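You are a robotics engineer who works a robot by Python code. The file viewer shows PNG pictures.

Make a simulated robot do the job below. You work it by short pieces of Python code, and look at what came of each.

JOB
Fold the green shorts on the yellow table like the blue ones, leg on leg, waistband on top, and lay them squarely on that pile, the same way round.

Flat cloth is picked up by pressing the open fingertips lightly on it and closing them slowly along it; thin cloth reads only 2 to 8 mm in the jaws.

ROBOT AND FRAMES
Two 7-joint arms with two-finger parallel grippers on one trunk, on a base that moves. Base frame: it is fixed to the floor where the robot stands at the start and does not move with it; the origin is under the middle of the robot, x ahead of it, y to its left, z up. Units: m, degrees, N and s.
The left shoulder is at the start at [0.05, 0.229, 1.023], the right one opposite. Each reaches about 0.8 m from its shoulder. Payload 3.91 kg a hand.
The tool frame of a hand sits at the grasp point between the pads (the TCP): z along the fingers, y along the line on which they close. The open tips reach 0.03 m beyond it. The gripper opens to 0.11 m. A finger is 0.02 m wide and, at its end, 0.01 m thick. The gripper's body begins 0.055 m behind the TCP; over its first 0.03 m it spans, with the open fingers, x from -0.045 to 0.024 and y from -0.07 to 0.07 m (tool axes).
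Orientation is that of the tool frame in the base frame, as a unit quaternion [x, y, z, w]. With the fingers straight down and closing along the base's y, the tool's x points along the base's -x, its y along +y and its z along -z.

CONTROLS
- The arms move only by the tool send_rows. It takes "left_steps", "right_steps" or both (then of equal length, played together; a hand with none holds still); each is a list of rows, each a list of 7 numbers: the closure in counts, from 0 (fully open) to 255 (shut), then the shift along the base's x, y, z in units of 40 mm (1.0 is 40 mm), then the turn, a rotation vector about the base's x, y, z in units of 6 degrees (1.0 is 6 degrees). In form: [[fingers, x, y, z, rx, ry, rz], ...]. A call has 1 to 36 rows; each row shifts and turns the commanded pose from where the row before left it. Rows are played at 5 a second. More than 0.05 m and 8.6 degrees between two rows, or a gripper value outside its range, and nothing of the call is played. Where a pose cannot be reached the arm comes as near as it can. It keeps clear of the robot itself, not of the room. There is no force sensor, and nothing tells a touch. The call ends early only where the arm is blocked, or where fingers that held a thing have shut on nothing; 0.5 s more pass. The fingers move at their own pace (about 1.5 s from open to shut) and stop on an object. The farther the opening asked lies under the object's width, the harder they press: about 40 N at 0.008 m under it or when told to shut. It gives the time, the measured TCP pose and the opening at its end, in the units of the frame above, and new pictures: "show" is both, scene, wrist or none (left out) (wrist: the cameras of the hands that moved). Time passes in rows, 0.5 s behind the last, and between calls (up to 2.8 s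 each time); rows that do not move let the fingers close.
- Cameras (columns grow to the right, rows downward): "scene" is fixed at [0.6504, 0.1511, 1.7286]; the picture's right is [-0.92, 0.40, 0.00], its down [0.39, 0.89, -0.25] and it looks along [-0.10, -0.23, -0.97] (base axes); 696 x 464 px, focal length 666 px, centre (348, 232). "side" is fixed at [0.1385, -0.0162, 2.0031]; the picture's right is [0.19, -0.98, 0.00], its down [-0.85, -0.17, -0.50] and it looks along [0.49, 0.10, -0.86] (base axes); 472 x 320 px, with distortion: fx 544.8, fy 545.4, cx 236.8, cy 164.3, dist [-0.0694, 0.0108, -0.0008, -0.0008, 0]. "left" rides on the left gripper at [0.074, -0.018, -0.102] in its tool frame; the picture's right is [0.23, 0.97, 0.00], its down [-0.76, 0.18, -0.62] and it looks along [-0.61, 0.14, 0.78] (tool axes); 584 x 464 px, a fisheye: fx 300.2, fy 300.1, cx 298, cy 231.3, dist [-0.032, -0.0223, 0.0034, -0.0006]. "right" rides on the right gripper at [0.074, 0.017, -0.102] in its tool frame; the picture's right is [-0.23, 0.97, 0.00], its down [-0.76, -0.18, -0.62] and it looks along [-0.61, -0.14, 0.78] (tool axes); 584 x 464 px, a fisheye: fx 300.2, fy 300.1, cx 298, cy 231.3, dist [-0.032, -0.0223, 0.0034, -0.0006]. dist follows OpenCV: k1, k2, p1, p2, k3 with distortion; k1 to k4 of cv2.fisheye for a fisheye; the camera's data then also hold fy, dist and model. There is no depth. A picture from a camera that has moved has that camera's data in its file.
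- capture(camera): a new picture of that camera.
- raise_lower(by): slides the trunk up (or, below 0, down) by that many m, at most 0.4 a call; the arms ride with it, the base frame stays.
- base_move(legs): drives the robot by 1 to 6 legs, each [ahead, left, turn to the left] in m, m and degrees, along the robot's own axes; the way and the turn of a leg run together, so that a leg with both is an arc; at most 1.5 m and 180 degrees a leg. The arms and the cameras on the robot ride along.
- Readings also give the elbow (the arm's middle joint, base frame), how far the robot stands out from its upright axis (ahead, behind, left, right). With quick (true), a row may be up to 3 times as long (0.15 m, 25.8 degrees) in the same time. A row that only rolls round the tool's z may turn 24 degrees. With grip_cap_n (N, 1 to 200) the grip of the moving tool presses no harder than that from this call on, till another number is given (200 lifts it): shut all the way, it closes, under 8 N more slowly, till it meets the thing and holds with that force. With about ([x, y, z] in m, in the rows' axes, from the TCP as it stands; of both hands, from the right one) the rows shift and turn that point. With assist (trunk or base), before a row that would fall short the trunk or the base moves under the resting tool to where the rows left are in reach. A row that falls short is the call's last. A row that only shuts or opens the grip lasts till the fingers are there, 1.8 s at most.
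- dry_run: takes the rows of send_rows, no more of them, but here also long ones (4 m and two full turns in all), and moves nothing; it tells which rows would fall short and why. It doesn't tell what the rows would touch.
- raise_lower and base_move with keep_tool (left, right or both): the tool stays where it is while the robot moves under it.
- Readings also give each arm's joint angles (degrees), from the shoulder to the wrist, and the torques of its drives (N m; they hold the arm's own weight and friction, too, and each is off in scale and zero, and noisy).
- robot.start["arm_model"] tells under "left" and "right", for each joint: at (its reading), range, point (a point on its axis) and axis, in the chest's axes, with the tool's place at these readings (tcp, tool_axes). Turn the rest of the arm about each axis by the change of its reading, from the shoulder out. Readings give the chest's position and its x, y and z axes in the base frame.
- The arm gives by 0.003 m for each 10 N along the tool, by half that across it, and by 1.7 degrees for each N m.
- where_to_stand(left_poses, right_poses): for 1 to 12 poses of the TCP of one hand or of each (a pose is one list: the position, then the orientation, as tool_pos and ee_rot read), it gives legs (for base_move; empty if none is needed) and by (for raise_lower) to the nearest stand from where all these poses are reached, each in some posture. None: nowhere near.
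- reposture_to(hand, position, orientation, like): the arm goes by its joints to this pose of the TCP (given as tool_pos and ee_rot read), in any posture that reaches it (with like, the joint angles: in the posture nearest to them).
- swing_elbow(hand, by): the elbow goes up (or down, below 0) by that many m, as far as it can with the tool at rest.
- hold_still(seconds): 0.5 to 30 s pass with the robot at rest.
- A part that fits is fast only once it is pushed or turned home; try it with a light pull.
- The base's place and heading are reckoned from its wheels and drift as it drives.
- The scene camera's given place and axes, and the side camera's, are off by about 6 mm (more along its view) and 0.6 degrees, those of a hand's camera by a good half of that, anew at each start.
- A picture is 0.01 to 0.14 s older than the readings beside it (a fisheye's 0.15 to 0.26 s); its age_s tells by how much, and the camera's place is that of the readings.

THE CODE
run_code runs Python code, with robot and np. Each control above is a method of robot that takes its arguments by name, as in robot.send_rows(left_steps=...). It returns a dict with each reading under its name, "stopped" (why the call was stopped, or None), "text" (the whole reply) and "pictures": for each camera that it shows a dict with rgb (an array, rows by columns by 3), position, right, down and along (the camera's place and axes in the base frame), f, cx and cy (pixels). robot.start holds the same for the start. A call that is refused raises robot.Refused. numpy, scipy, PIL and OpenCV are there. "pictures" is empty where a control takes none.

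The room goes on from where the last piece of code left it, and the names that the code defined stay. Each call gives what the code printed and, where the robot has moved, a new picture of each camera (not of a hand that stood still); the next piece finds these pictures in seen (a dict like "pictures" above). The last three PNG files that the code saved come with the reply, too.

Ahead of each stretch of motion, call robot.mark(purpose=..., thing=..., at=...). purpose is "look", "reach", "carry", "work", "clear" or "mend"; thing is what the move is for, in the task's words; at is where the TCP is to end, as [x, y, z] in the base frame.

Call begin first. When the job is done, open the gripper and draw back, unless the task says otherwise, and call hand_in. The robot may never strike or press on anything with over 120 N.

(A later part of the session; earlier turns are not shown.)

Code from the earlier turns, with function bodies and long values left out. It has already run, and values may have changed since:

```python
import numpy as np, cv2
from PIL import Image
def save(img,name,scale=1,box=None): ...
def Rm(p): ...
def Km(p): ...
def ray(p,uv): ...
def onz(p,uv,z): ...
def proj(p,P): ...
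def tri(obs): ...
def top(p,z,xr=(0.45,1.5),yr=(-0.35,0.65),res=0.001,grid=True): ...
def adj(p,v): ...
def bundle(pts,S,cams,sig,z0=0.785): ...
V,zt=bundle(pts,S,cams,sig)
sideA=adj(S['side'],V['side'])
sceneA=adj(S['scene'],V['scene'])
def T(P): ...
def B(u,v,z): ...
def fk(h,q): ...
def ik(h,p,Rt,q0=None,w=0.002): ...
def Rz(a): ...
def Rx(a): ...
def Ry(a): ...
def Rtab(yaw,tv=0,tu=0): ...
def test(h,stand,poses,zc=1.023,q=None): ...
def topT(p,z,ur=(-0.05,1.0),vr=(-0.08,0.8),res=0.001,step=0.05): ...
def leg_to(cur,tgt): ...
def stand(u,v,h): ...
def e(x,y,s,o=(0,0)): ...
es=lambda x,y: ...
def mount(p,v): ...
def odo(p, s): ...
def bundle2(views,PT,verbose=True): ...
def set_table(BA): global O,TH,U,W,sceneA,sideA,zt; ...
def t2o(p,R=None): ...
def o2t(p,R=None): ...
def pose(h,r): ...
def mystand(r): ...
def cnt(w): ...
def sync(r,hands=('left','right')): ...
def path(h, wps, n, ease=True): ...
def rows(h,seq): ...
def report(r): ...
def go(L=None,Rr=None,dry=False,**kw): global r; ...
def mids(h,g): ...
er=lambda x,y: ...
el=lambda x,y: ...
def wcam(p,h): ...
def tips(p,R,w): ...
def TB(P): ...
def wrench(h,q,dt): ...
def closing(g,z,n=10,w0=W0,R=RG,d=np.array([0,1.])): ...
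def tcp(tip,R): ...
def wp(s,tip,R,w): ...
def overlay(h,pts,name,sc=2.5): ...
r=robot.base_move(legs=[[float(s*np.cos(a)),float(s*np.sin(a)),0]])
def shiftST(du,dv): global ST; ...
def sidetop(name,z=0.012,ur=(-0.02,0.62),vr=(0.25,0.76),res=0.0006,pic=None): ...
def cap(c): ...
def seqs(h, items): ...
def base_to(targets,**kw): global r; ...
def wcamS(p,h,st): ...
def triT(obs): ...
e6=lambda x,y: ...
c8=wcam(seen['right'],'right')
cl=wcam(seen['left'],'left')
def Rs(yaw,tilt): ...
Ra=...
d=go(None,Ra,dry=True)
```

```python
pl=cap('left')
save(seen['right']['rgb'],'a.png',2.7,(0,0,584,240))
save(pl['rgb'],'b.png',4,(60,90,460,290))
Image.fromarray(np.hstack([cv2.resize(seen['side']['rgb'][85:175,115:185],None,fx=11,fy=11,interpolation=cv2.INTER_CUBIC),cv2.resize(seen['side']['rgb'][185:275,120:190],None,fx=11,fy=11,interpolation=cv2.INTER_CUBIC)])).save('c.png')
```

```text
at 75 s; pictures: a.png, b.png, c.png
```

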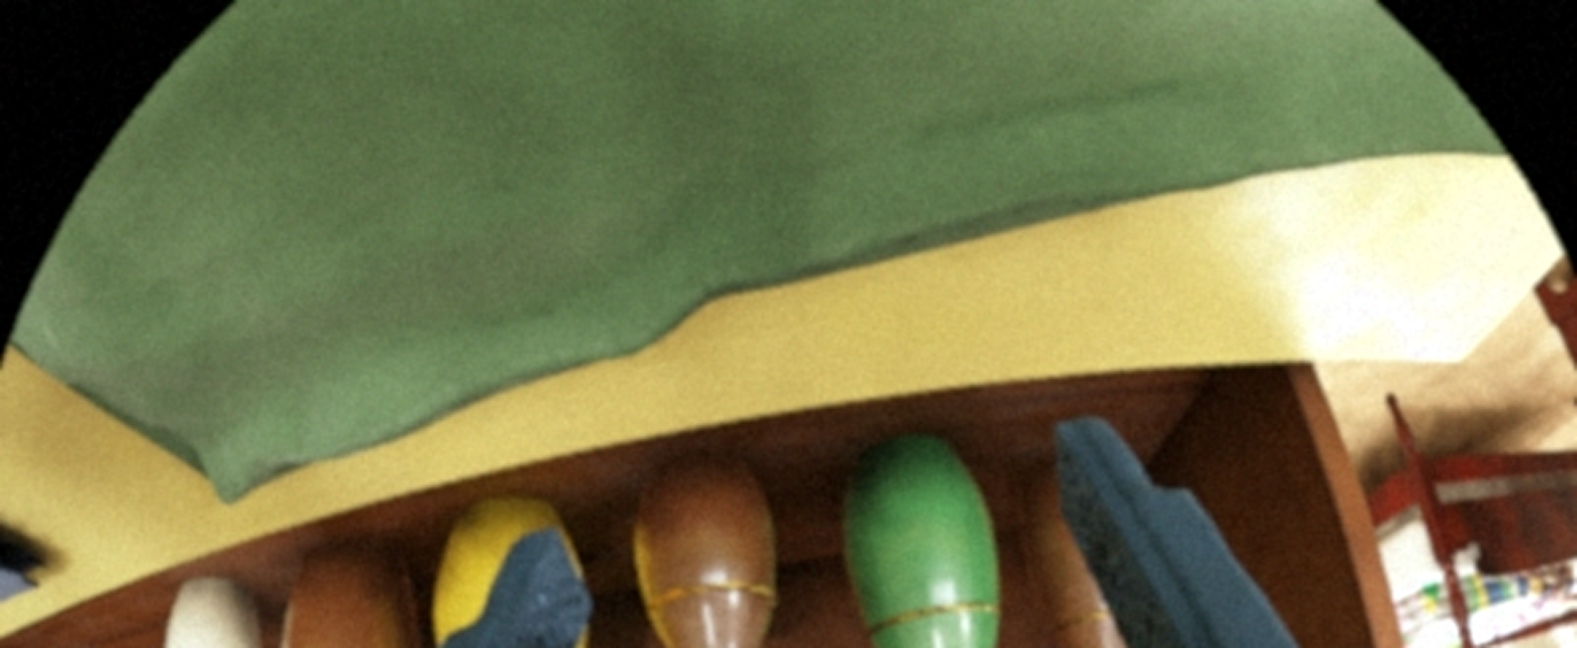

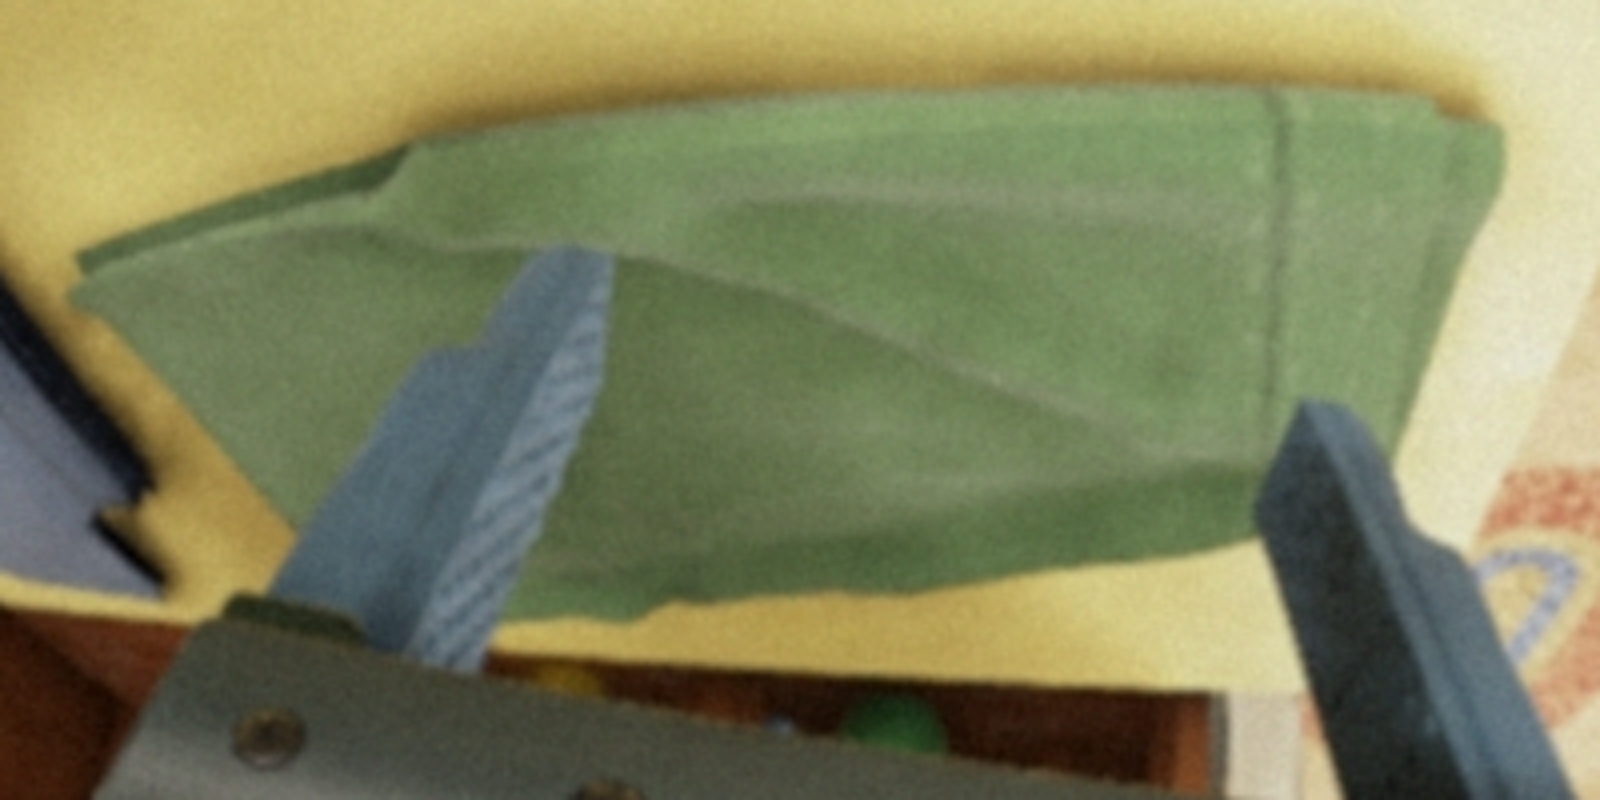

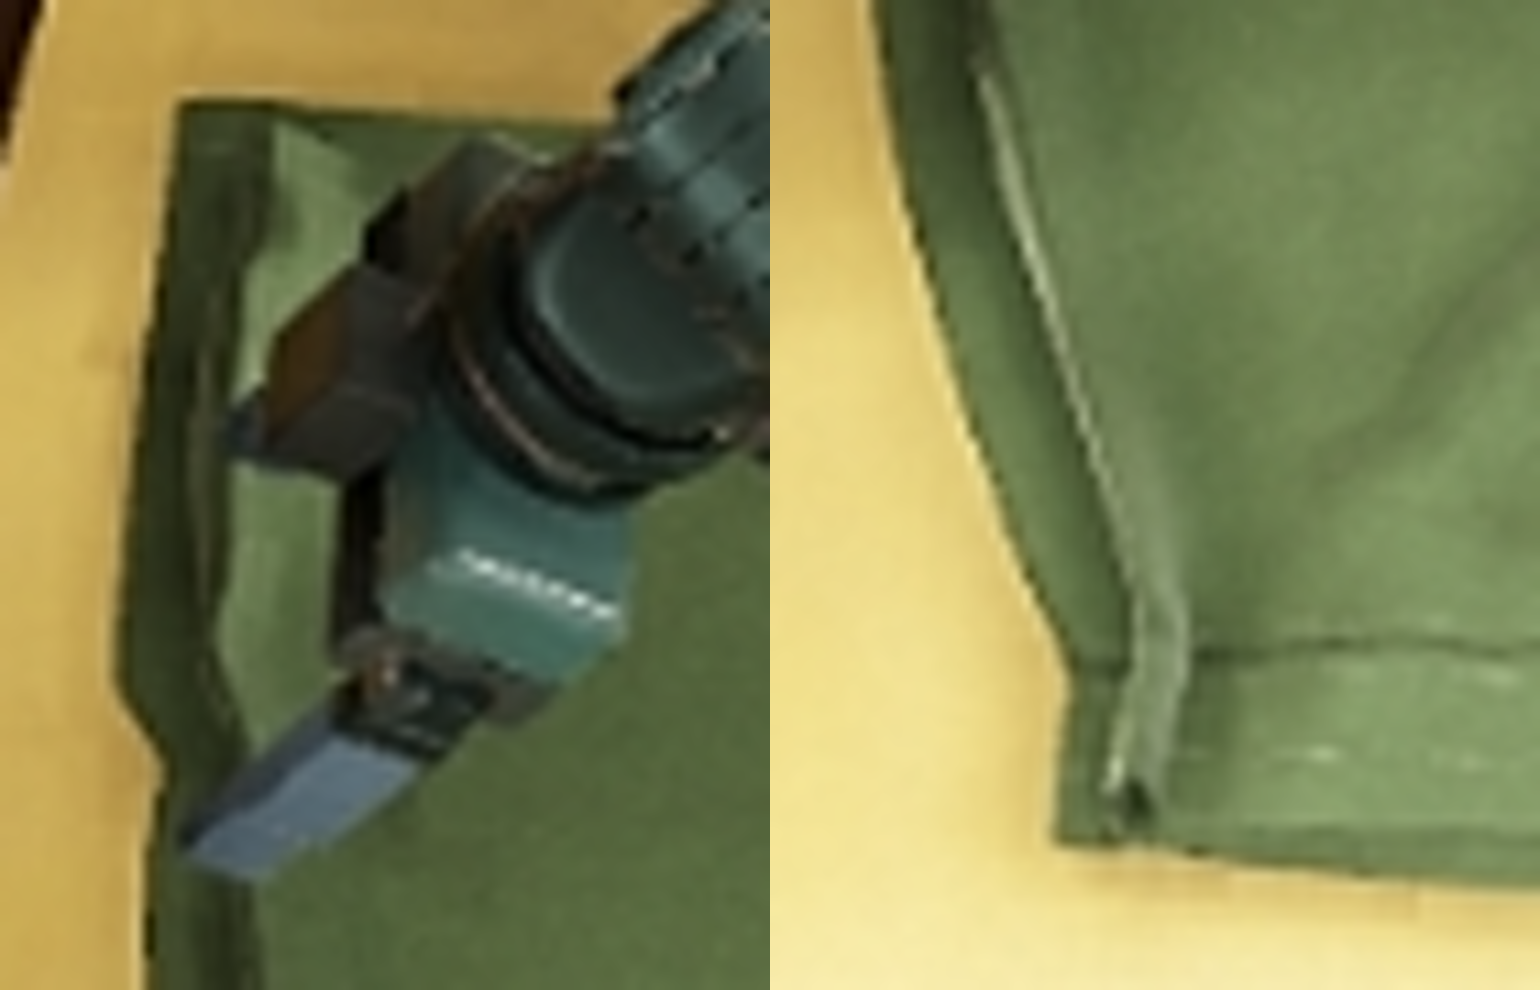

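```python
UF=0.325;WB=0.078;RB=Rs(0,33);vL,vR=0.405,0.606
La=path('left',[wp(0.7,(UF-0.008,vL-0.008,0.868),Rs(0,32),WB),wp(1,(UF,vL,0.826),RB,WB)],13)
Ra=path('right',[wp(0.6,(UF,vR,0.858),Rs(0,34),WB),wp(1,(UF,vR,0.826),RB,WB)],13)
d=go(La,Ra,dry=True)
def segd(a,b,c,d_):
    s=np.linspace(0,1,25)[:,None];A=a+(b-a)*s;Bq=c+(d_-c)*s;return np.linalg.norm(A[:,None]-Bq[None],axis=2).min()
def armpts(h,p,R,st,zc,q0):
    Rc=Rz(st[2]);c=np.array([st[0],st[1],zc]);q,e1,e2=ik(h,Rc.T@(p-c),Rc.T@R,q0);P=fk(h,q)[2]@Rc.T+c
    caps={'upper':(P[1],P[3],0.06),'fore':(P[3],P[5],0.045),'wrist':(P[5],p+R@[0,0,-0.11],0.05),'body':(p+R@[-0.01,-0.045,-0.08],p+R@[-0.01,0.045,-0.08],0.04),'cam':(p+R@[0.03,0,-0.13],p+R@[0.074,0,-0.102],0.022)}
    return q,e1,caps
def clear(pl,pr,st=None,zc=1.023,ql=None,qr=None):
    st=mystand(r) if st is None else st
    q1,e1,a=armpts('left',pl[0],pl[1],st,zc,ql if ql is not None else r['left_joint angles']);q2,e2,b=armpts('right',pr[0],pr[1],st,zc,qr if qr is not None else r['right_joint angles'])
    m=min((segd(a[i][0],a[i][1],b[j][0],b[j][1])-a[i][2]-b[j][2],i,j) for i in a for j in b)
    print('gap %.3f %s %s'%m,'err %.3f %.3f'%(e1,e2),'elbow %.0f %.0f'%(q1[3],q2[3]));return q1,q2
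clear(La[-1],Ra[-1]);
```

```text
left_steps max step 0.027 m 2.6 deg
right_steps max step 0.007 m 1.1 deg
every row is in reach
gap 0.032 body fore err 0.000 0.000 elbow 90 38
at 75 s; pictures: scene, side
```

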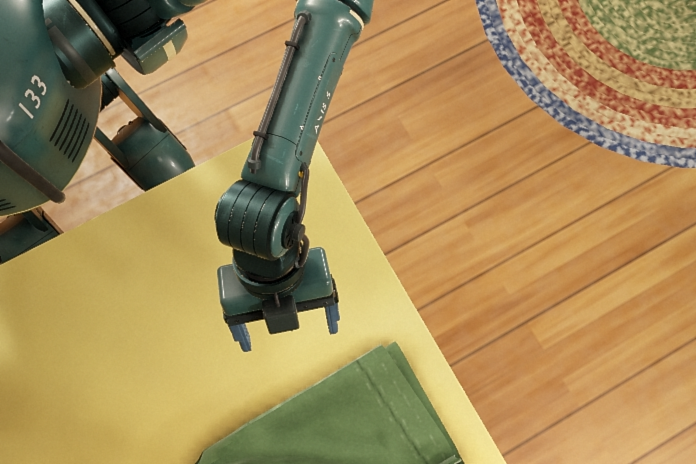

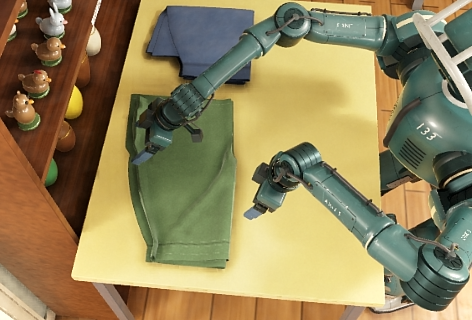

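```python
def Rb(tv,tu): return Rtab(90,tv,tu)
def pp(u,v,z,tv,tu=0):R=Rb(tv,tu);return (tcp((u,v,z),R),R)
ql=[115,25,-115,90,100,-45,50];qr=r['right_joint angles']
print('lift')
for u,z in((0.325,0.82),(0.345,0.90),(0.385,0.99),(0.385,1.02)):clear(pp(u,vL,z,33),pp(u,vR,z,33),ql=ql,qr=qr)
for st in((0.62,-0.14,101),(0.66,-0.14,101),(0.66,-0.15,98)):
    print(st)
    for u,z,a,b in((0.63,0.99,(33,0),(33,0)),(0.72,0.93,(33,5),(30,-5)),(0.83,0.845,(33,0),(33,0)),(0.83,0.845,(35,12),(25,-10)),(0.83,0.845,(42,5),(22,-12)),(0.86,0.85,(38,14),(25,-14))):
        print(u,a,b,end=' ');clear(pp(u,vL-0.008,z,*a),pp(u,vR-0.008,z,*b),np.array(st),ql=ql,qr=qr)
```

```text
lift
gap 0.033 body fore err 0.000 0.000 elbow 89 38
gap 0.020 body fore err 0.000 0.000 elbow 86 42
gap -0.003 body fore err 0.000 0.000 elbow 74 42
gap -0.015 body fore err 0.000 0.000 elbow 71 36
(0.62, -0.14, 101)
0.63 (33, 0) (33, 0) gap -0.004 body fore err 0.000 0.000 elbow 77 42
0.72 (33, 5) (30, -5) gap 0.022 body fore err 0.000 0.000 elbow 68 58
0.83 (33, 0) (33, 0) gap 0.025 wrist fore err 0.050 0.000 elbow 68 69
0.83 (35, 12) (25, -10) gap 0.040 body fore err 0.031 0.000 elbow 67 58
0.83 (42, 5) (22, -12) gap 0.046 body fore err 0.039 0.000 elbow 71 53
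0.86 (38, 14) (25, -14) gap 0.038 body fore err 0.044 0.000 elbow 69 56
(0.66, -0.14, 101)
0.63 (33, 0) (33, 0) gap -0.010 body fore err 0.000 0.000 elbow 83 30
0.72 (33, 5) (30, -5) gap 0.025 body fore err 0.000 0.000 elbow 76 54
0.83 (33, 0) (33, 0) gap 0.031 wrist fore err 0.029 0.000 elbow 66 68
0.83 (35, 12) (25, -10) gap 0.047 body fore err 0.008 0.000 elbow 66 58
0.83 (42, 5) (22, -12) gap 0.054 body fore err 0.017 0.000 elbow 70 53
0.86 (38, 14) (25, -14) gap 0.047 body fore err 0.021 0.000 elbow 68 58
(0.66, -0.15, 98)
0.63 (33, 0) (33, 0) gap -0.033 body fore err 0.000 0.005 elbow 83 8
0.72 (33, 5) (30, -5) gap 0.013 body fore err 0.000 0.000 elbow 77 43
0.83 (33, 0) (33, 0) gap 0.023 wrist fore err 0.020 0.000 elbow 62 60
0.83 (35, 12) (25, -10) gap 0.037 body fore err 0.000 0.000 elbow 62 48
0.83 (42, 5) (22, -12) gap 0.041 body fore err 0.009 0.000 elbow 66 41
0.86 (38, 14) (25, -14) gap 0.037 body fore err 0.012 0.000 elbow 64 47
at 75 s; pictures: none, as the robot has not moved
```

```python
def robotframe(Pw,st): t=T(Pw);Rc=Rz(st[2]);return ((t-[st[0],st[1],0])@Rc).round(3)
st=mystand(r)
for uv in((108,78),(150,150),(165,165),(40,222)):
    print(uv,[robotframe(onz(sceneA,uv,z),st)[0].tolist() for z in(0.5,0.6,0.7,0.8)])
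for zc in(1.023,1.12,1.17):
  print('== trunk',zc)
  clear(pp(0.325,vL,1.0,33),pp(0.325,vR,1.0,33),zc=zc,ql=ql,qr=qr)
  for st in((0.685,-0.14,101),(0.675,-0.135,96)):
    print(st)
    for u,z,a,b in((0.65,0.99,(33,0),(33,0)),(0.73,0.92,(35,5),(30,-5)),(0.83,0.845,(36,12),(27,-10)),(0.86,0.855,(40,16),(27,-14))):
        print(u,a,b,end=' ');q1,q2=clear(pp(u,vL-0.008,z,*a),pp(u,vR-0.008,z,*b),np.array(st),zc,ql=ql,qr=qr);print('      j2',q1[1].round())
```

```text
(108, 78) [[-0.218, 0.181, 0.5], [-0.152, 0.174, 0.6], [-0.086, 0.168, 0.7], [-0.02, 0.161, 0.8]]
(150, 150) [[-0.036, 0.147, 0.5], [0.015, 0.144, 0.6], [0.066, 0.14, 0.7], [0.117, 0.136, 0.8]]
(165, 165) [[0.008, 0.15, 0.5], [0.056, 0.146, 0.6], [0.104, 0.142, 0.7], [0.151, 0.138, 0.8]]
(40, 222) [[-0.061, -0.1, 0.5], [-0.008, -0.084, 0.6], [0.046, -0.067, 0.7], [0.099, -0.051, 0.8]]
== trunk 1.023
gap -0.030 body fore err 0.000 0.000 elbow 81 11
(0.685, -0.14, 101)
0.65 (33, 0) (33, 0) gap -0.012 body fore err 0.000 0.000 elbow 83 28
      j2 3.0
0.73 (35, 5) (30, -5) gap 0.030 body fore err 0.000 0.000 elbow 81 53
      j2 -8.0
0.83 (36, 12) (27, -10) gap 0.050 body fore err 0.000 0.000 elbow 68 61
      j2 -20.0
0.86 (40, 16) (27, -14) gap 0.054 body fore err 0.004 0.000 elbow 68 61
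      j2 -20.0
(0.675, -0.135, 96)
0.65 (33, 0) (33, 0) gap -0.033 body fore err 0.000 0.001 elbow 89 8
      j2 7.0
0.73 (35, 5) (30, -5) gap 0.023 body fore err 0.000 0.000 elbow 86 46
      j2 -4.0
0.83 (36, 12) (27, -10) gap 0.044 body fore err 0.000 0.000 elbow 73 54
      j2 -19.0
0.86 (40, 16) (27, -14) gap 0.047 body fore err 0.000 0.000 elbow 71 55
      j2 -20.0
== trunk 1.12
gap 0.016 body fore err 0.000 0.000 elbow 88 36
(0.685, -0.14, 101)
0.65 (33, 0) (33, 0) gap 0.021 body fore err 0.000 0.000 elbow 90 42
      j2 1.0
0.73 (35, 5) (30, -5) gap 0.050 body fore err 0.000 0.000 elbow 83 56
      j2 -10.0
0.83 (36, 12) (27, -10) gap 0.065 body fore err 0.000 0.000 elbow 64 58
      j2 -20.0
0.86 (40, 16) (27, -14) gap 0.070 body fore err 0.005 0.000 elbow 65 59
      j2 -20.0
(0.675, -0.135, 96)
0.65 (33, 0) (33, 0) gap 0.012 body fore err 0.000 0.000 elbow 95 33
      j2 6.0
0.73 (35, 5) (30, -5) gap 0.044 body fore err 0.000 0.000 elbow 88 50
      j2 -5.0
0.83 (36, 12) (27, -10) gap 0.059 body fore err 0.000 0.000 elbow 69 52
      j2 -20.0
0.86 (40, 16) (27, -14) gap 0.063 body fore err 0.000 0.000 elbow 67 53
      j2 -20.0
== trunk 1.17
gap 0.027 body fore err 0.000 0.000 elbow 89 38
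(0.685, -0.14, 101)
0.65 (33, 0) (33, 0) gap 0.031 body fore err 0.000 0.000 elbow 91 43
      j2 0.0
0.73 (35, 5) (30, -5) gap 0.057 body fore err 0.000 0.000 elbow 81 55
      j2 -11.0
0.83 (36, 12) (27, -10) gap 0.070 body fore err 0.000 0.000 elbow 60 54
      j2 -20.0
0.86 (40, 16) (27, -14) gap 0.075 body fore err 0.007 0.000 elbow 61 55
      j2 -20.0
(0.675, -0.135, 96)
0.65 (33, 0) (33, 0) gap 0.023 body fore err 0.000 0.000 elbow 96 35
      j2 5.0
0.73 (35, 5) (30, -5) gap 0.051 body fore err 0.000 0.000 elbow 86 48
      j2 -6.0
0.83 (36, 12) (27, -10) gap 0.064 body fore err 0.000 0.000 elbow 65 47
      j2 -20.0
0.86 (40, 16) (27, -14) gap 0.068 body fore err 0.000 0.000 elbow 62 48
      j2 -20.0
at 75 s; pictures: none, as the robot has not moved
```

```python
robot.mark(purpose='reach',thing='green shorts',at=t2o(tcp((UF,vR,0.812),RB)).tolist())
La=path('left',[wp(0.65,(UF-0.006,vL-0.006,0.866),Rs(0,32),WB),wp(1,(UF,vL,0.812),RB,WB)],15)
Ra=path('right',[wp(0.55,(UF,vR,0.858),Rs(0,34),WB),wp(1,(UF,vR,0.812),RB,WB)],15)
go(La,Ra)
```

```text
t 78.3 stopped None {"left joints allow a turn about the tool's z of": [250.0, -90.0], "right joints allow a turn about the tool's z of": [290.0, -40.0]}
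left [0.3253 0.3886 0.8394] dev mm [ 0.3 -0.1  2.2] deg 0.2 w 0.0782 elb [0.11 0.14 1.15] 
   q [117.1, -2.2, -127.1, 89.7, 82.6, -45.9, 84.9] tq [14.0, 1.78, 2.66, -2.2, -0.11, -0.05, 0.14]
right [0.3247 0.5891 0.8379] dev mm [-0.3 -0.6  0.7] deg 0.3 w 0.0782 elb [0.53 0.27 1.05] 
   q [95.7, 3.3, -115.3, 39.4, -94.6, 57.9, -123.4] tq [18.95, 0.35, 3.31, -1.84, -0.19, -0.46, 0.08]
stand [  0.387  -0.138 103.406] chest z 1.0236
at 78 s; pictures: scene, right, left, side
```

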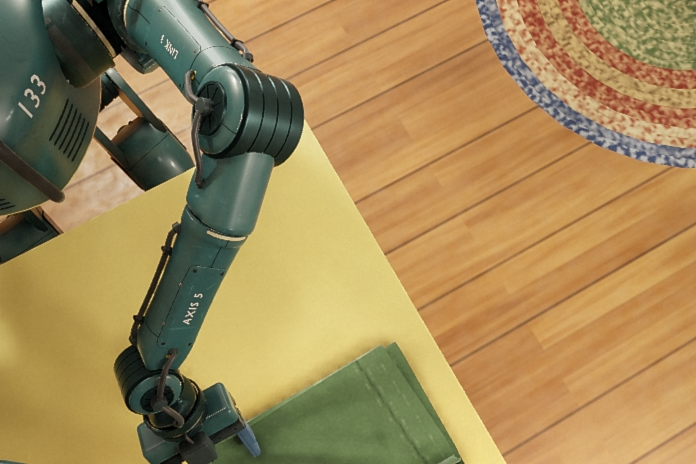

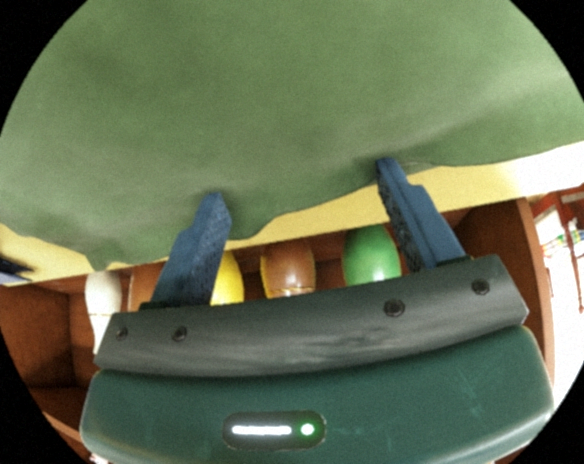

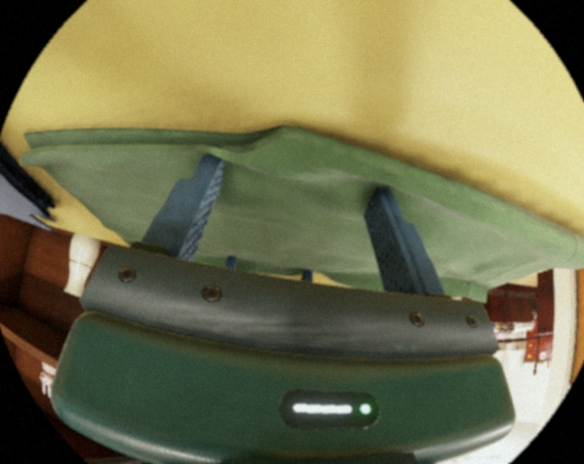

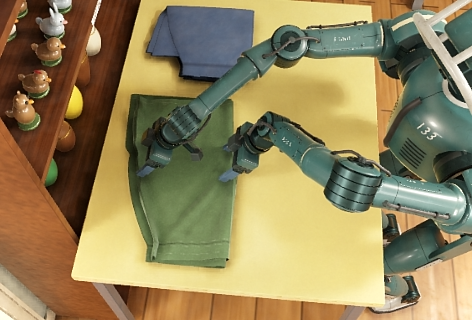

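```python
def closing2(tip,R,w0,n=13):
    p=tcp(tip,R);return [(p,R,w0)]+[(p,R,w0*(1-i/n)) for i in range(1,n+1)]
go(closing2((UF,vL,0.8100),RB,WB),closing2((UF,vR,0.8090),RB,WB))
```

```text
t 83.9 stopped None {"left joints allow a turn about the tool's z of": [250.0, -90.0], "right joints allow a turn about the tool's z of": [290.0, -40.0]}
left [0.3254 0.3886 0.8399] dev mm [ 0.4 -0.   4.7] deg 0.4 w 0.0095 elb [0.11 0.14 1.15] 
   q [116.8, -2.1, -127.0, 89.6, 82.2, -46.0, 85.1] tq [11.85, 2.1, 2.26, -1.66, 0.18, 0.01, 0.12]
right [0.3263 0.5894 0.8408] dev mm [ 1.3 -0.3  6.6] deg 0.8 w 0.0082 elb [0.53 0.27 1.05] 
   q [95.9, 3.5, -115.4, 39.7, -95.1, 58.0, -122.7] tq [13.18, -0.41, 2.12, 0.0, 0.61, -0.43, 0.17]
stand [  0.387  -0.138 103.406] chest z 1.0238
at 84 s; pictures: scene, right, left, side
```

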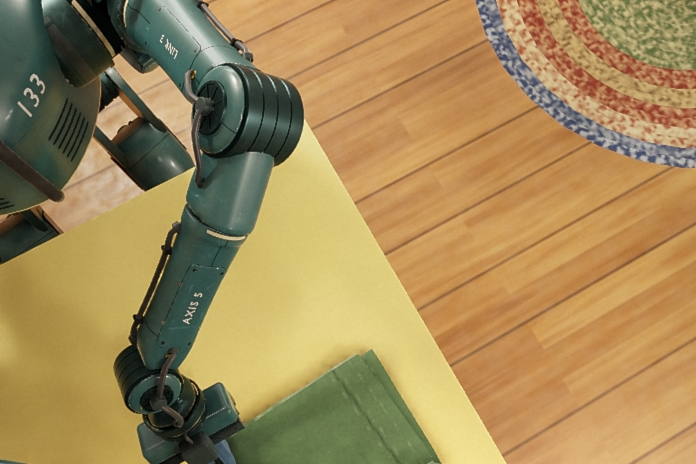

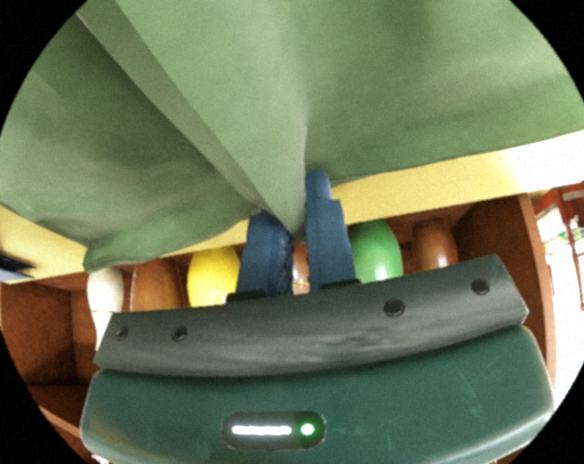

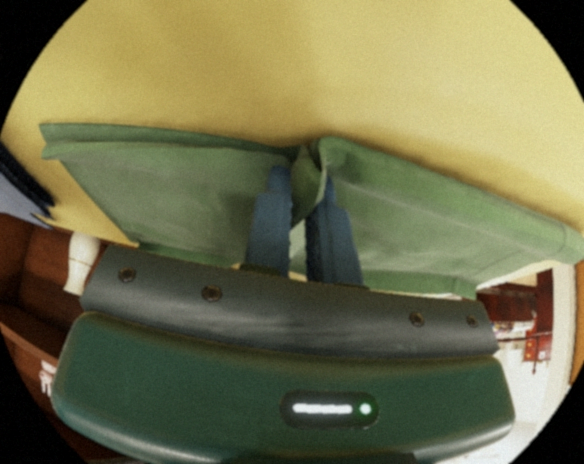

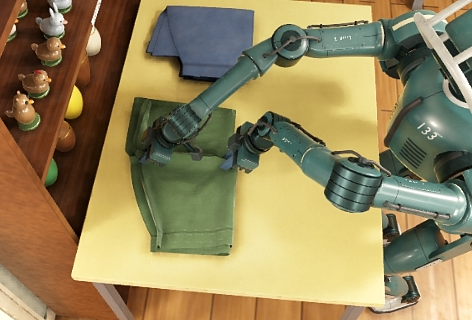

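```python
sidetop('a.png');save(seen['side']['rgb'],'b.png',10,(115,85,250,200));save(seen['left']['rgb'],'c.png',3,(20,90,560,320))
```

```text
at 84 s; pictures: a.png, b.png, c.png
```

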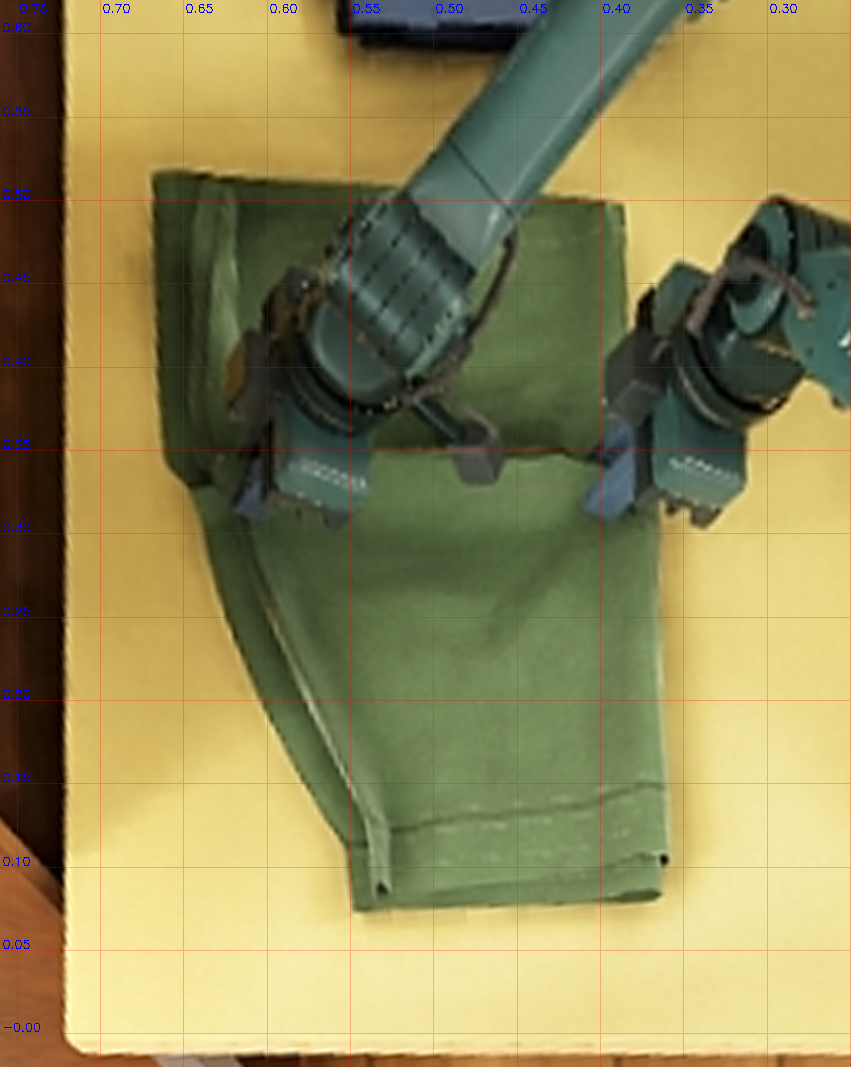

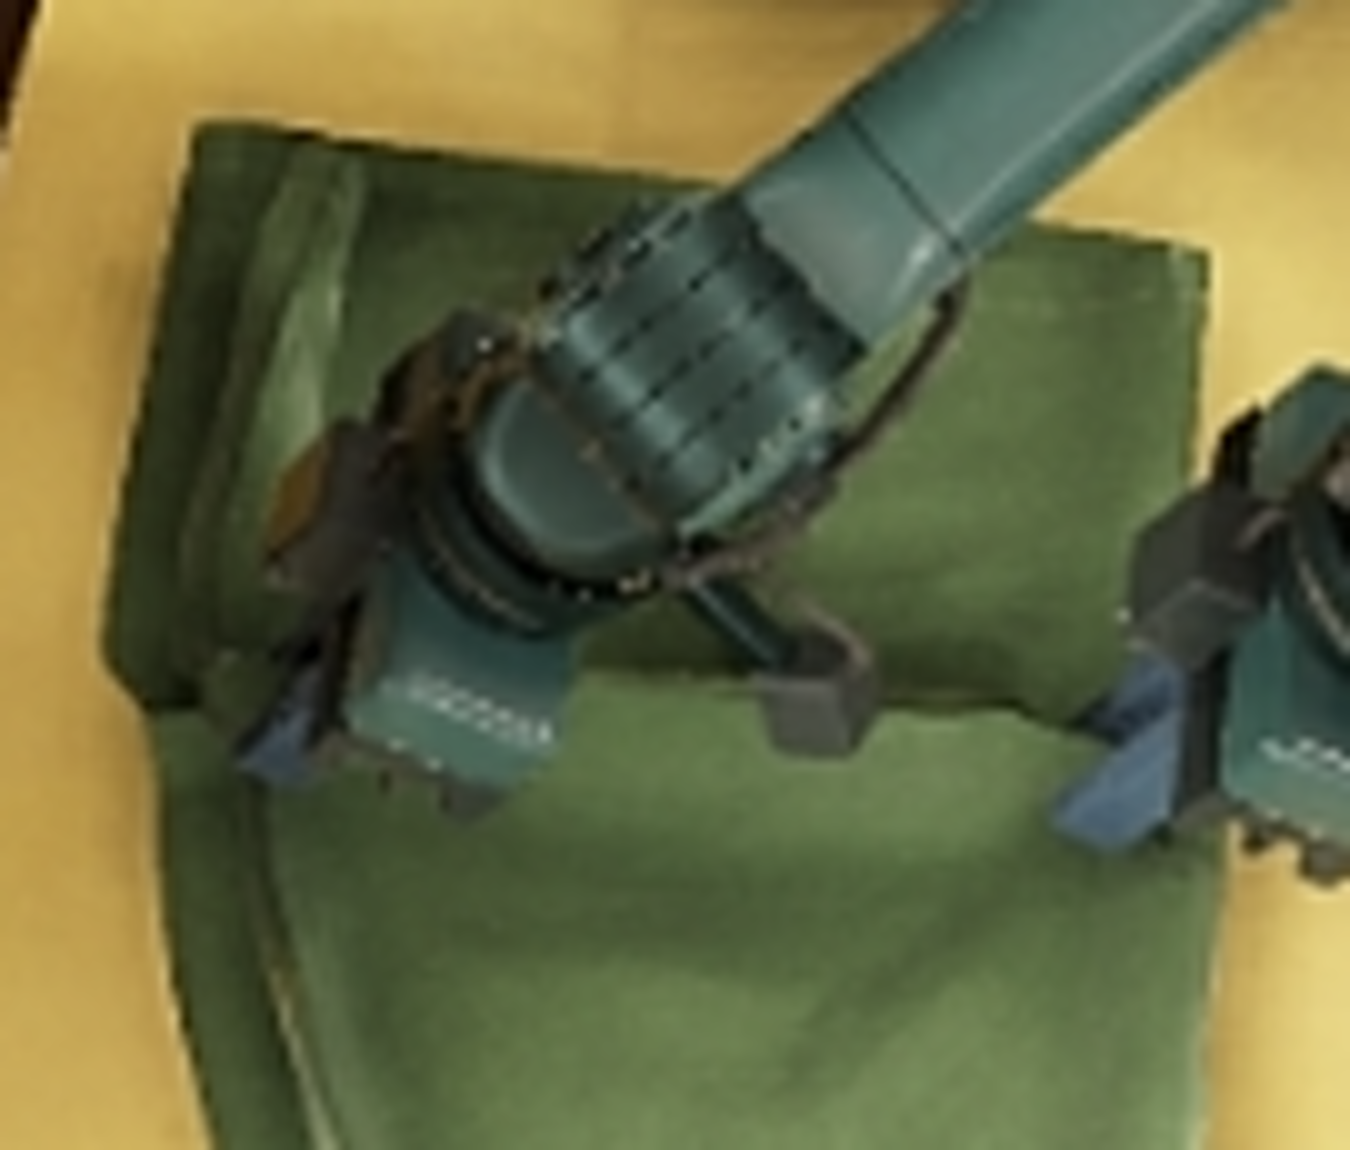

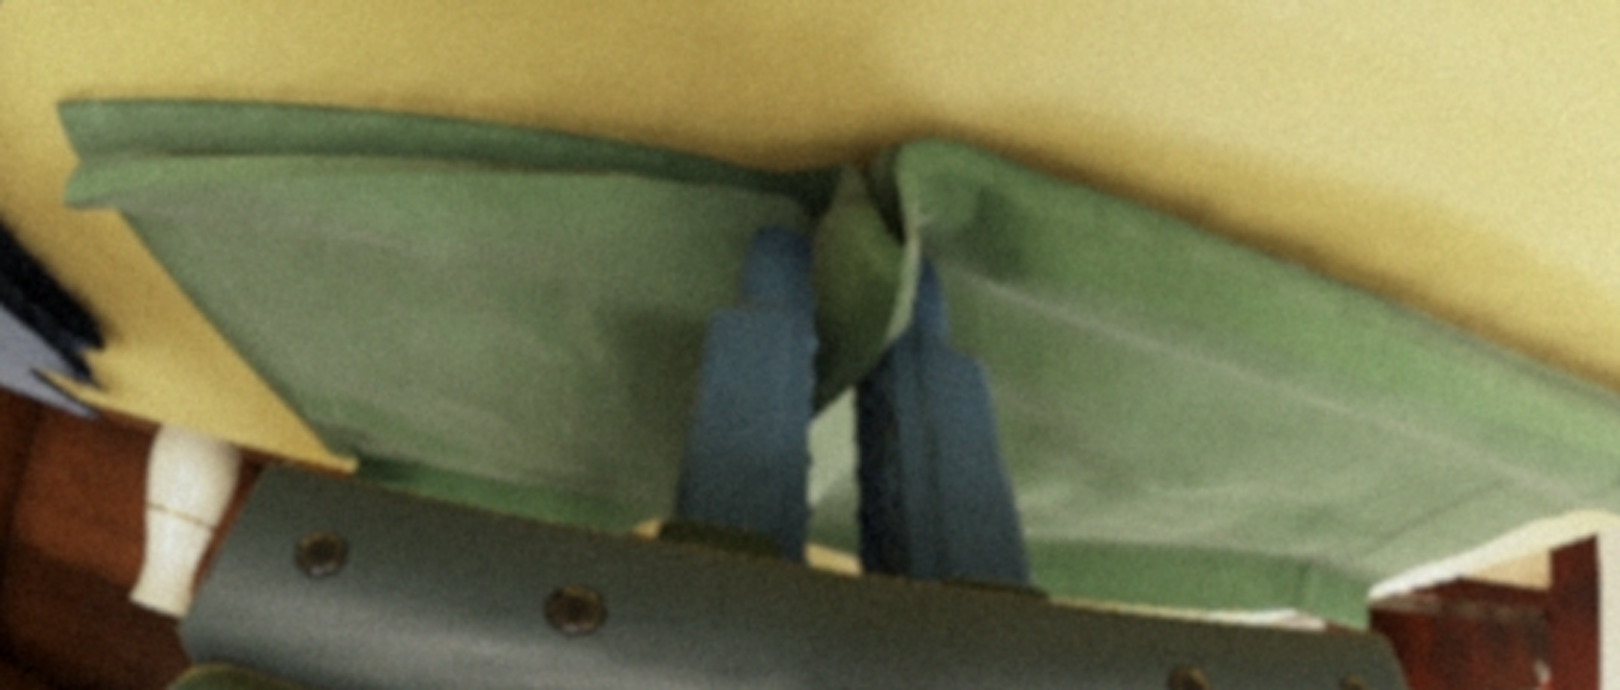

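```python
robot.mark(purpose='carry',thing='green shorts',at=t2o(tcp((0.83,0.60,0.845),RB)).tolist())
go(path('left',[wp(1,(UF+0.003,vL+0.002,0.872),RB,0)],9),path('right',[wp(1,(UF+0.003,vR-0.003,0.872),RB,0)],9))
p_=cap('side');save(p_['rgb'],'b.png',7,(115,85,250,275))
```

```text
t 87.1 stopped None {"left joints allow a turn about the tool's z of": [250.0, -110.0], "right joints allow a turn about the tool's z of": [290.0, -40.0]}
left [0.3282 0.3903 0.8974] dev mm [ 0.2 -0.3  0.2] deg 0.4 w 0.0085 elb [0.11 0.12 1.18] 
   q [122.2, -0.2, -122.5, 88.6, 91.4, -50.1, 76.9] tq [16.63, 3.35, 3.75, -5.15, -0.41, -0.07, 0.07]
right [0.3274 0.5866 0.8968] dev mm [-0.6 -0.1 -0.4] deg 0.2 w 0.0075 elb [0.53 0.26 1.08] 
   q [101.5, 4.8, -113.0, 41.8, -92.6, 63.2, -125.0] tq [20.06, 0.34, 3.83, -2.63, -0.35, -0.51, -0.02]
stand [  0.387  -0.138 103.406] chest z 1.0232
at 87 s; pictures: scene, right, left, side, b.png
```

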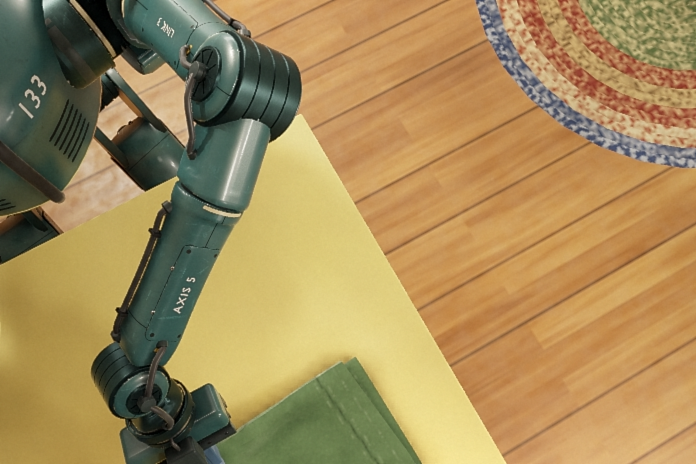

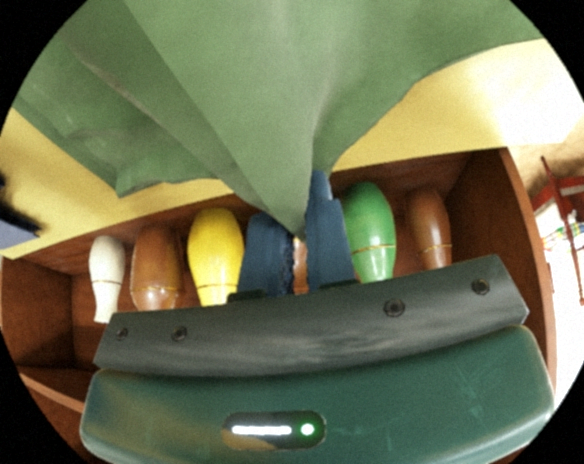

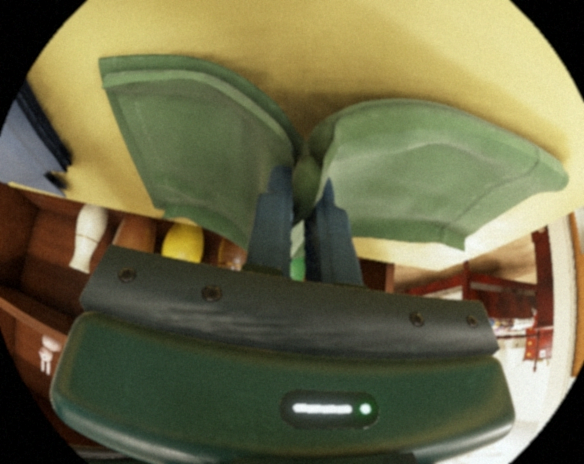

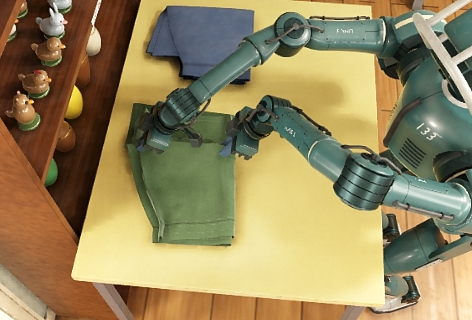

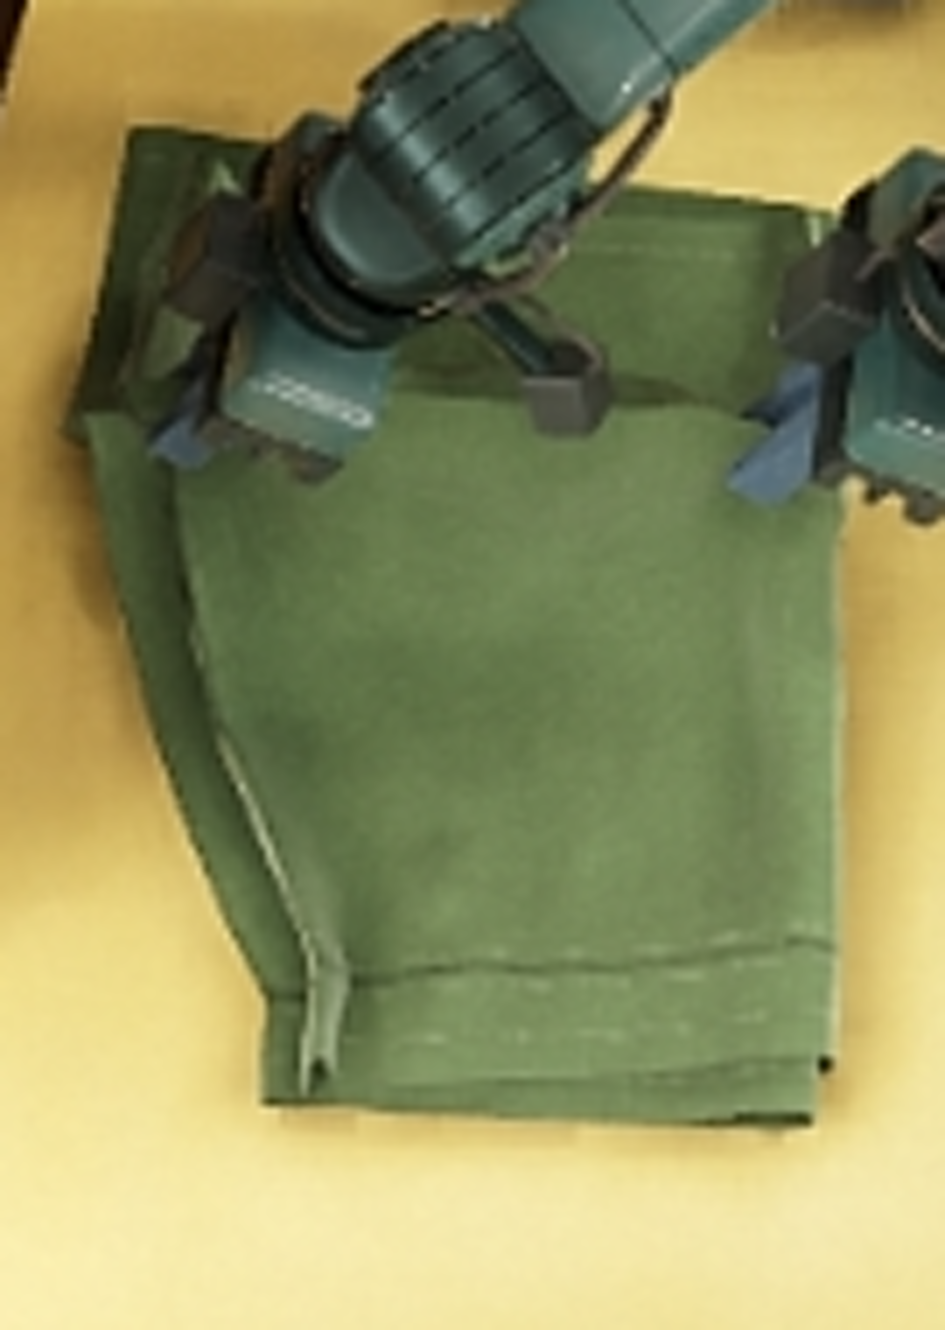

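```python
r=robot.raise_lower(by=0.145);sync(r);report(r)
```

```text
t 90.8 stopped the arm was blocked (the scanner: something stands in the trunk's way); the commanded pose is now the measured one {}
left [0.3285 0.3908 1.0283] dev mm [0. 0. 0.] deg 0.0 w 0.0085 elb [0.11 0.12 1.31] 
   q [122.5, -0.3, -122.5, 88.5, 91.8, -50.2, 76.6] tq [16.89, 3.44, 3.82, -5.2, -0.46, -0.01, 0.07]
right [0.3279 0.5872 1.0278] dev mm [0. 0. 0.] deg 0.0 w 0.0075 elb [0.53 0.26 1.21] 
   q [102.4, 4.4, -115.4, 41.5, -90.0, 62.4, -125.4] tq [20.63, -0.13, 3.85, -2.6, -0.36, -0.56, 0.05]
stand [  0.387  -0.138 103.406] chest z 1.152
at 91 s; pictures: scene, right, left, side
```

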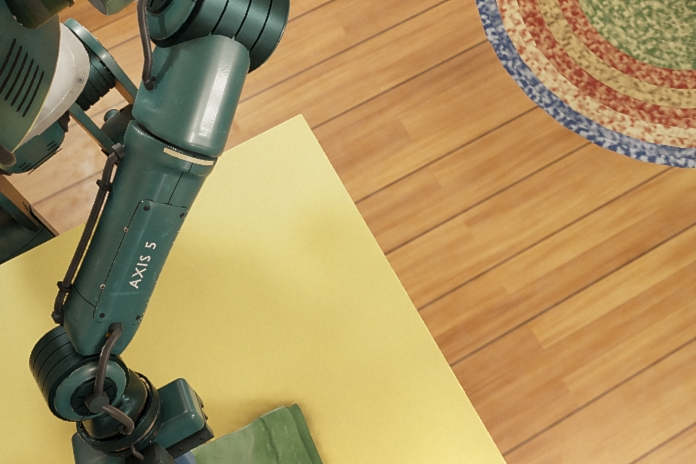

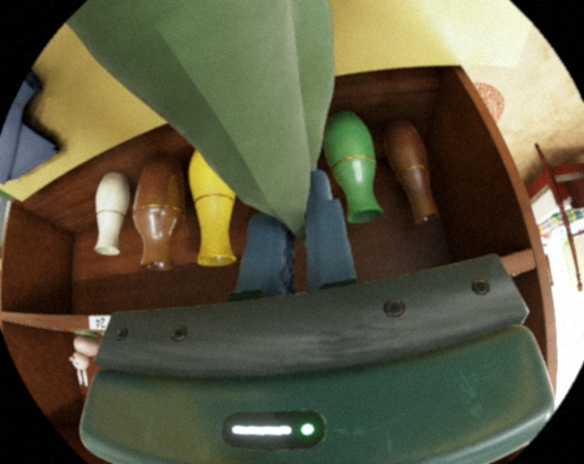

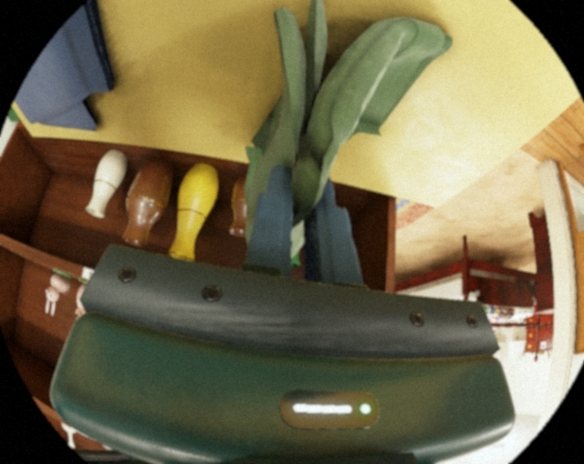

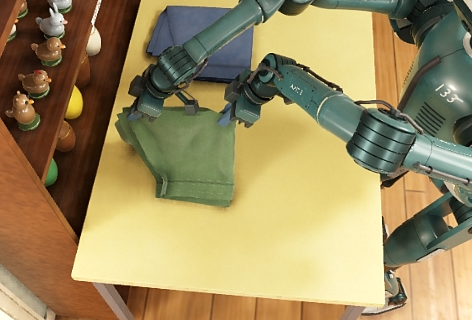

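```python
save(seen['left']['rgb'],'a.png',4,(200,0,480,280));save(seen['side']['rgb'],'b.png',8,(100,70,260,220));save(seen['scene']['rgb'],'c.png',4,(0,0,260,280))
print(r['stands out'],r['trunk travel left (down, up)'])
```

```text
[0.74, 0.3, 0.3, 0.31] [-0.375, 0.128]
at 91 s; pictures: a.png, b.png, c.png
```

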